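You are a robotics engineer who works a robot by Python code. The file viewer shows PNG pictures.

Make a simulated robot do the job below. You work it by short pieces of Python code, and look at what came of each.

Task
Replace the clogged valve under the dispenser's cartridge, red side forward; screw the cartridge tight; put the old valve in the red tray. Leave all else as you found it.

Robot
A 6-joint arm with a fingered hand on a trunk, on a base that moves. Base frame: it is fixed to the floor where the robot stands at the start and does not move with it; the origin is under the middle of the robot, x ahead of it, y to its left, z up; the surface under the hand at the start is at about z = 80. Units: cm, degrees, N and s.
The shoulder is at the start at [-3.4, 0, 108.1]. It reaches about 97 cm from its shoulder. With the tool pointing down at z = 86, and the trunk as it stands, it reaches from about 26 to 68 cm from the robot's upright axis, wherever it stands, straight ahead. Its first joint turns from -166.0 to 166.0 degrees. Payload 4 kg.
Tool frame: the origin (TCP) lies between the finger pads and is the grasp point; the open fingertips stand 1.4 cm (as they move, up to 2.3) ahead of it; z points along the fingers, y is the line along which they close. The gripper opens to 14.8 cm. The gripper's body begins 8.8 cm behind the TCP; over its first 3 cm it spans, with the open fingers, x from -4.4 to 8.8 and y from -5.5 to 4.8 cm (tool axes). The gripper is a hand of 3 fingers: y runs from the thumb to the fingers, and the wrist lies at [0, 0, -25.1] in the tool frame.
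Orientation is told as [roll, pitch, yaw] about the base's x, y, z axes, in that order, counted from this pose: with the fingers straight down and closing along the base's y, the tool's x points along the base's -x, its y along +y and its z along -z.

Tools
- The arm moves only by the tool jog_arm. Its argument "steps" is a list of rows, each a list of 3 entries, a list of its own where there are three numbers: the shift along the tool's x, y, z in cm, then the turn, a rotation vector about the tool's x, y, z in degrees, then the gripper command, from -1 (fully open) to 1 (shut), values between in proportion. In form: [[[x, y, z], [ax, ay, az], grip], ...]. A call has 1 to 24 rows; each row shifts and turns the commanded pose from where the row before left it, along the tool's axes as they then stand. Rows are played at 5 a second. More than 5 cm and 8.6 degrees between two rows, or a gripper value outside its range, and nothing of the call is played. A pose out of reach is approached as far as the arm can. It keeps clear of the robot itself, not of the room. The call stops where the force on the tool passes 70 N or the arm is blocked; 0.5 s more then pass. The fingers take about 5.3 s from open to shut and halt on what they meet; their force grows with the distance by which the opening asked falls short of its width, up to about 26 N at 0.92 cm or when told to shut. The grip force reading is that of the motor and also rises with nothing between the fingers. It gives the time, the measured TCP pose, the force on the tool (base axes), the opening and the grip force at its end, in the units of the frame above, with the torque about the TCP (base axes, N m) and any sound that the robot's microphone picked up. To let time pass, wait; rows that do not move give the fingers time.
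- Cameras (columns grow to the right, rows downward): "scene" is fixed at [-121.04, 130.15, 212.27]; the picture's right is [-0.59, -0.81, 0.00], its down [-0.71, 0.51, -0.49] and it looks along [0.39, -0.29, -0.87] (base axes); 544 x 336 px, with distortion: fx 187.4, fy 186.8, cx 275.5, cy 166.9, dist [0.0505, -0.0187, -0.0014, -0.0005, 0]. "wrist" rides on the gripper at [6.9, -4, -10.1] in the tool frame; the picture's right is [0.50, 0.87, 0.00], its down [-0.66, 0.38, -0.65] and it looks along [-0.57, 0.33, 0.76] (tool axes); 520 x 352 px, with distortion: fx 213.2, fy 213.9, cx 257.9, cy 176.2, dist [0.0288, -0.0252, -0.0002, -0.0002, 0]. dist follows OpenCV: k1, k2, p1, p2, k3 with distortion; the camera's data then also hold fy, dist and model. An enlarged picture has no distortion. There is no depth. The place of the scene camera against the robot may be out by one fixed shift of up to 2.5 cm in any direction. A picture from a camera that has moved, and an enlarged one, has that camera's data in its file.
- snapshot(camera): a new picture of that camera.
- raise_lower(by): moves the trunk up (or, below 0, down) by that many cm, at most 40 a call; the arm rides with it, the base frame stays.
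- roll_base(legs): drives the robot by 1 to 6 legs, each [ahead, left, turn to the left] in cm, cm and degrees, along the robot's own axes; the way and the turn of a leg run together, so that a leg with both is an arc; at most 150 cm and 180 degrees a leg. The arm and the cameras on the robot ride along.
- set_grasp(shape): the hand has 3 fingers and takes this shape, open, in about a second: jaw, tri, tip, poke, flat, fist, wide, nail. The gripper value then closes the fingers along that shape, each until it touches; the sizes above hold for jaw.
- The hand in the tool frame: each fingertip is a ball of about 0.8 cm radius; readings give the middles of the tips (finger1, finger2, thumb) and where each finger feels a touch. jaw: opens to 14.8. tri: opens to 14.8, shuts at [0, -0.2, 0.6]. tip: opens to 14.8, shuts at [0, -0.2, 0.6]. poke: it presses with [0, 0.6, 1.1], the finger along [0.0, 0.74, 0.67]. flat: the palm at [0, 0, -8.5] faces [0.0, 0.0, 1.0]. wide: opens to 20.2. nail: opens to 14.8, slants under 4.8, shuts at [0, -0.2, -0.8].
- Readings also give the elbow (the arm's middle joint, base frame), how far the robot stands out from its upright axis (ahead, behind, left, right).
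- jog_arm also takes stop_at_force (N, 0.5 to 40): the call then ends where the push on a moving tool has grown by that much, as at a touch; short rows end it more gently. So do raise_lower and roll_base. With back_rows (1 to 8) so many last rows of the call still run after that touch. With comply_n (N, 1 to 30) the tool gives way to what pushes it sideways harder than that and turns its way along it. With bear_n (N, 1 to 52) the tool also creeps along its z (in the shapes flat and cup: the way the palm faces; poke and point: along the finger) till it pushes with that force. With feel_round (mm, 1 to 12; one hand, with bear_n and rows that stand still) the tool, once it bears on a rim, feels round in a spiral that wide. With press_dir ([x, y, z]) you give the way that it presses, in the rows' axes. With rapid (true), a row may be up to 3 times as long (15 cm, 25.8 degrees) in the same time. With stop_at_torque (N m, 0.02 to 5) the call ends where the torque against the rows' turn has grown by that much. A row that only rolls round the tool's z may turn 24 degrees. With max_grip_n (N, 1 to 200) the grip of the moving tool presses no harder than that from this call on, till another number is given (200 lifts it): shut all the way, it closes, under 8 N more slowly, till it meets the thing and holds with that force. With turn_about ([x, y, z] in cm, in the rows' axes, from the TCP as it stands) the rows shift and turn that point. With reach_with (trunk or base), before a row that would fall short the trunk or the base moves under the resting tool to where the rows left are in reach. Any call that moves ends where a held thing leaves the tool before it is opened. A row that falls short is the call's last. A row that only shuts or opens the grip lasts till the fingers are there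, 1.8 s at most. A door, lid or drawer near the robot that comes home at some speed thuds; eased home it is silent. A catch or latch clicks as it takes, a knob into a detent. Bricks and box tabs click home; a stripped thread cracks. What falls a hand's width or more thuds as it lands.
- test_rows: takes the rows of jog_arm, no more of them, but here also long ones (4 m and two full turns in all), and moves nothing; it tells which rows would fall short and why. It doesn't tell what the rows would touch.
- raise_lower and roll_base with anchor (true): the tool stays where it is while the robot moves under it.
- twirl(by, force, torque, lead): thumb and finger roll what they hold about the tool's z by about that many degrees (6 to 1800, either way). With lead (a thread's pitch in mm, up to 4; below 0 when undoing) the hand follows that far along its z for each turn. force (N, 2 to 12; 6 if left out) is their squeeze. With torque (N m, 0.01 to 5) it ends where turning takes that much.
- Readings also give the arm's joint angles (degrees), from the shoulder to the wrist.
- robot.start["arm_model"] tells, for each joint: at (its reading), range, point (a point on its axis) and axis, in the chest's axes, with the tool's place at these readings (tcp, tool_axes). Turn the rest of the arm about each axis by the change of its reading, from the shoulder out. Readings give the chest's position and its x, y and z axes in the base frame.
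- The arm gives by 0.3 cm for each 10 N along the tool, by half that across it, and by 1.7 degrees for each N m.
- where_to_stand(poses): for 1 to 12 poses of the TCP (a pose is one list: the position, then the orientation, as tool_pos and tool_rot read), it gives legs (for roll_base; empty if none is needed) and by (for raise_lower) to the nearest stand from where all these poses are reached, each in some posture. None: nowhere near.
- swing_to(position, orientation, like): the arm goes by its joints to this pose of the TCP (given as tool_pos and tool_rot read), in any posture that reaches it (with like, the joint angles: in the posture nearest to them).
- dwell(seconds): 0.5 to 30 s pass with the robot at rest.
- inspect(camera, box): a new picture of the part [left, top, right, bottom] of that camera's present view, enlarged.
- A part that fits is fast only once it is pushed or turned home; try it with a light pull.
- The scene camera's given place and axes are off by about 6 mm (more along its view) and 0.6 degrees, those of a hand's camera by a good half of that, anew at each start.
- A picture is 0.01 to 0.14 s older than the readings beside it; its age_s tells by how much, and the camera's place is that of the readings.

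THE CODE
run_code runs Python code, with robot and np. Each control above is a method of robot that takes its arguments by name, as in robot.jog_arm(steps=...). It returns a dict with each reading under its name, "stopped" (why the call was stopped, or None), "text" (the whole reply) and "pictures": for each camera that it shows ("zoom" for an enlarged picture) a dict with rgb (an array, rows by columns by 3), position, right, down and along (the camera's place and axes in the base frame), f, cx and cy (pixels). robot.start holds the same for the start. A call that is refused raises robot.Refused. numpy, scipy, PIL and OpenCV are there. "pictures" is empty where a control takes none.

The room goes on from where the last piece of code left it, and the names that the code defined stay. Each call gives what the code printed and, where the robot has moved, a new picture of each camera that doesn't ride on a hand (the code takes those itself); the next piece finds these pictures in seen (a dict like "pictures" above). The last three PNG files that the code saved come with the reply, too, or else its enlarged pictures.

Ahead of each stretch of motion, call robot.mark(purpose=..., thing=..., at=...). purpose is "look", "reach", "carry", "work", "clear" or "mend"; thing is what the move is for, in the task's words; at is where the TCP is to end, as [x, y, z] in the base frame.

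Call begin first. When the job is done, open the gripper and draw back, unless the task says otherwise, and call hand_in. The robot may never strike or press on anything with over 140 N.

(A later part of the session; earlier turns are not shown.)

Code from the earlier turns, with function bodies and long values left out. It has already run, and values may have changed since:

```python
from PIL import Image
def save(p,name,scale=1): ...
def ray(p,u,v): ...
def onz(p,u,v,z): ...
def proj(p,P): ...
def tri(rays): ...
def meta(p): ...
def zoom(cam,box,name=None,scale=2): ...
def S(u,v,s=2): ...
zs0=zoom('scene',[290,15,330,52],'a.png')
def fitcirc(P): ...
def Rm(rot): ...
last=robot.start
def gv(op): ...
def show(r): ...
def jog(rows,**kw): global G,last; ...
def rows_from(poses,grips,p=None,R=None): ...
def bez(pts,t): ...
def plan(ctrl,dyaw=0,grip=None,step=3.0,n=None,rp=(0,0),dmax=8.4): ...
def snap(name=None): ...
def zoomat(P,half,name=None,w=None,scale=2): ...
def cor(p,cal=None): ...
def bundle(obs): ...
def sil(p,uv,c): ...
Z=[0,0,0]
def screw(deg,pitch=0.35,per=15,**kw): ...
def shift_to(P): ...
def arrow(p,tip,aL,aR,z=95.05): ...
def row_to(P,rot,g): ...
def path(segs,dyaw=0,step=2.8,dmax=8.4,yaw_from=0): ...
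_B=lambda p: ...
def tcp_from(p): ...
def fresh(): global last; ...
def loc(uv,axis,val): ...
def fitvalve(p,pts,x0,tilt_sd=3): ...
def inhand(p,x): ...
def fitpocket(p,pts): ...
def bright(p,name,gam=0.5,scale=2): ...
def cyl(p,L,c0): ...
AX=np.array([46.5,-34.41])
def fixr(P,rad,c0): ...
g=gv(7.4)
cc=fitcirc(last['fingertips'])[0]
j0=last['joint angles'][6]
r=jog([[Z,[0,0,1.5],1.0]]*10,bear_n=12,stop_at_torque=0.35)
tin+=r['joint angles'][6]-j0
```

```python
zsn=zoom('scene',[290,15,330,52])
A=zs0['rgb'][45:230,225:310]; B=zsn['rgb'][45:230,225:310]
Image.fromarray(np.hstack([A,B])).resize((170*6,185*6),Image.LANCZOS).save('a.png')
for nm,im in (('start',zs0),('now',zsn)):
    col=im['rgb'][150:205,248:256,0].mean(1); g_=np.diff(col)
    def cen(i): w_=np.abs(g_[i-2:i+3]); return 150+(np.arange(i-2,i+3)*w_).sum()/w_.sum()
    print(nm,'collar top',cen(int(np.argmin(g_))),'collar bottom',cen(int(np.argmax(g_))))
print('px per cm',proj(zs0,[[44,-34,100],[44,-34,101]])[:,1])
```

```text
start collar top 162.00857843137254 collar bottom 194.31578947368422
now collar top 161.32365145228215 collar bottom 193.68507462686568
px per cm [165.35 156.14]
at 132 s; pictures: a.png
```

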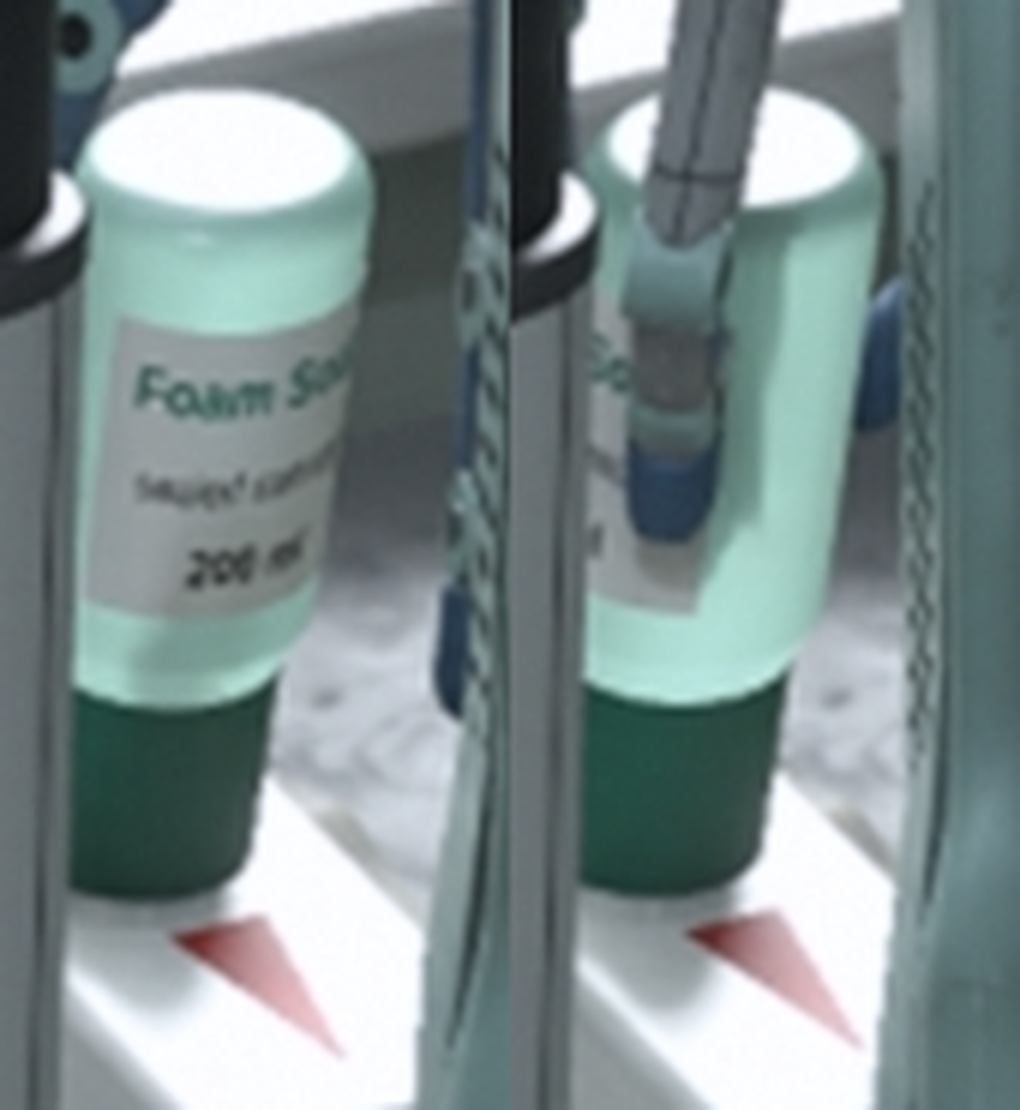

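```python
robot.mark(purpose='clear',thing='cartridge',at=[36,-25,117])
r=jog([[Z,Z,gv(9)]]); show(r)
p0=np.array(last['tool_pos'])
r=jog(path([([[p0[0],p0[1],111]],-1.0),([[p0[0],p0[1],117],[36,-25,117]],-1.0)])); print(r['text'])
w43=snap('a.png'); zs=zoom('scene',[260,14,340,64],'b.png'); zs2_=zoom('scene',[210,0,350,100],'c.png')
```

```text
{'clock': 133.1, 'tool_pos': [46.36, -34.51, 103.47], 'tool_rot': [0.4, 0.1, -145.2], 'wrist_force': [0.1, 0.3, 0.6], 'wrist_torque': [-0.03, 0.01, 0.01], 'finger_gap': 8.94, 'finger_force': 0.2, 'joint angles': [37.0, 30.6, 0.0, 68.9, 6.0, 72.6, 16.6], 'stopped': None}
clock: 135.6
tool_pos: [35.98, -25.0, 116.73]
tool_rot: [0.0, 0.0, -145.0]
wrist_force: [-0.2, -0.5, 0.1]
wrist_torque: [0.0, 0.0, -0.04]
finger_gap: 14.8
finger_force: 0.1
shape: jaw
fingertips: [[7.11, 4.16, 0.59], [-7.06, 4.12, 0.55], [0.0, -8.19, 0.62]]
joint angles: [37.0, 4.7, 0.0, 86.9, 5.7, 80.8, 17.5]
elbow: [7.79, -3.95, 143.71]
joints allow a turn about the tool's z of: [150.0, -190.0]
trunk travel left (down, up): [-23.3, 8.4]
robot x, y, heading: [0.14, 0.04, -0.2]
stands out: [45.1, 30.0, 36.2, 33.6]
chest position: [-6.39, -0.03, 108.61]
chest axes: [[0.9864, 0.0, -0.1645], [0.0, 1.0, 0.0], [0.1645, 0.0, 0.9864]]
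at 136 s; pictures: scene, a.png, b.png, c.png
```

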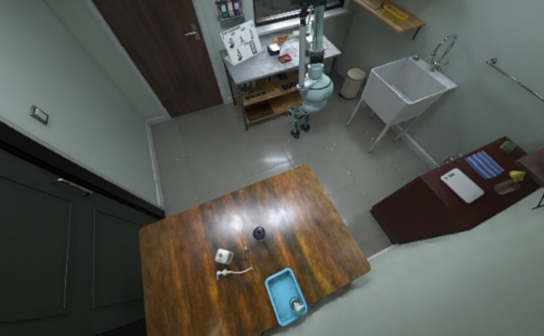

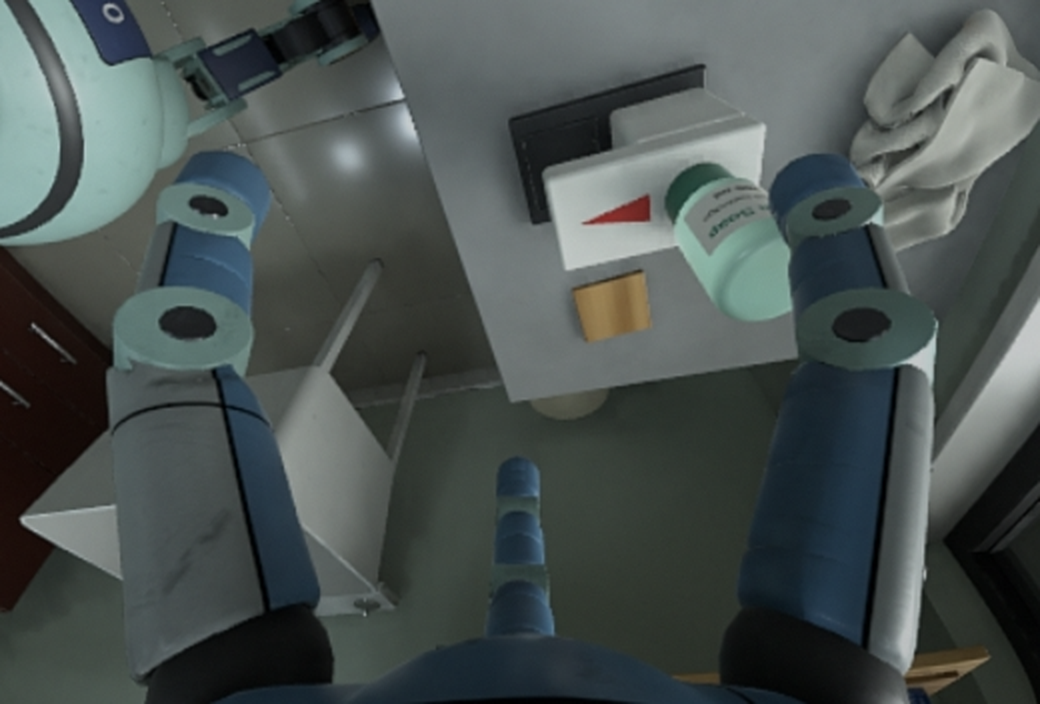

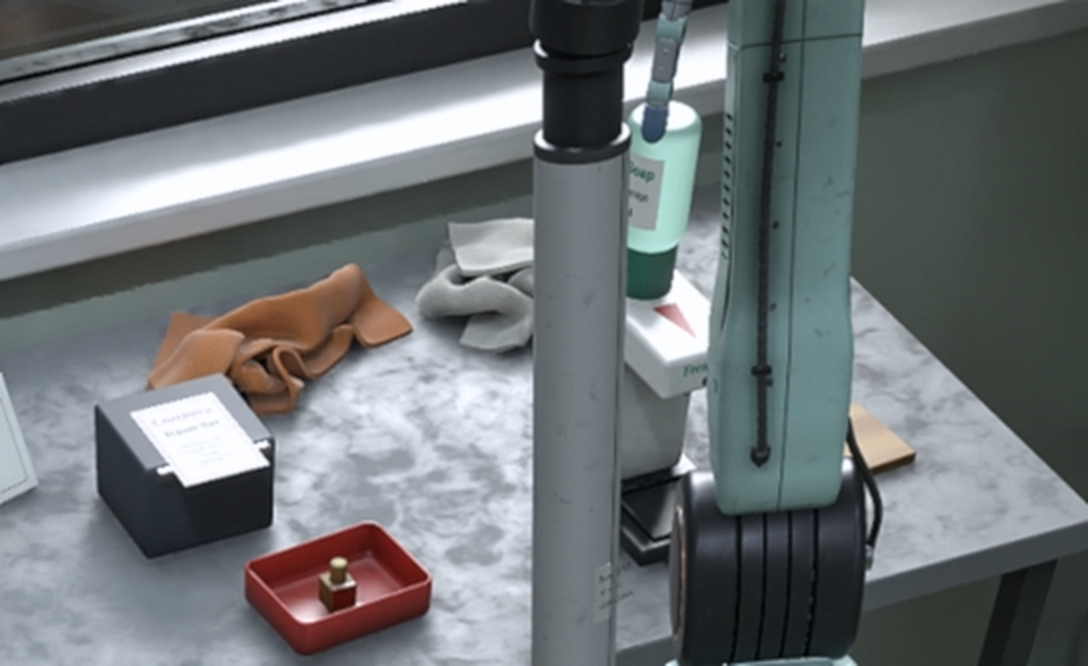

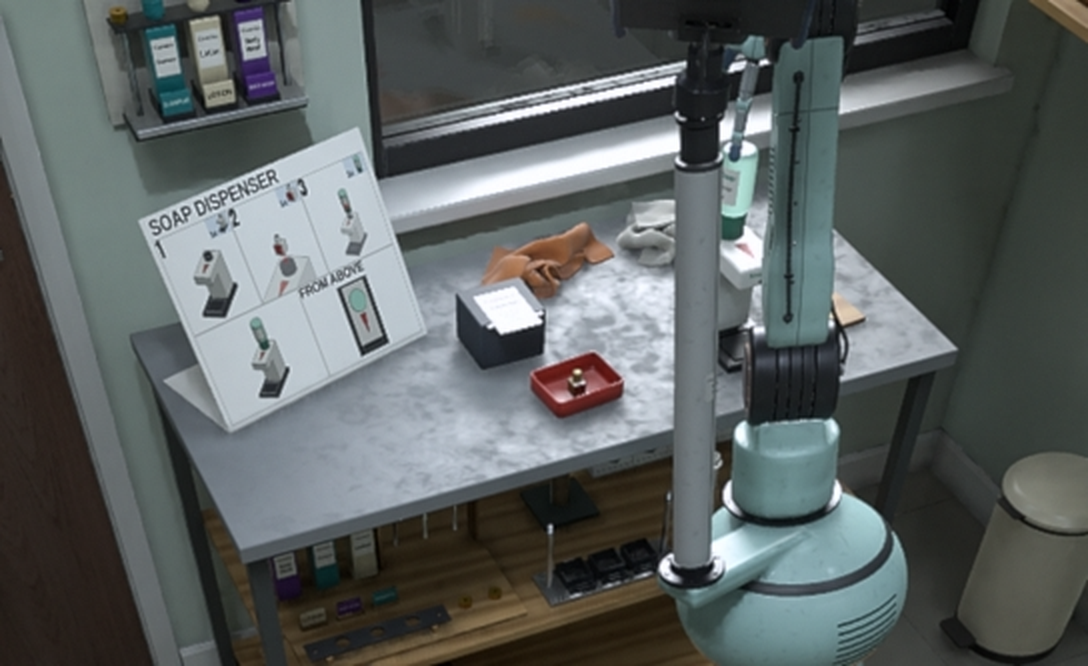

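Request:
hand_in()

```text
Handed in.
```

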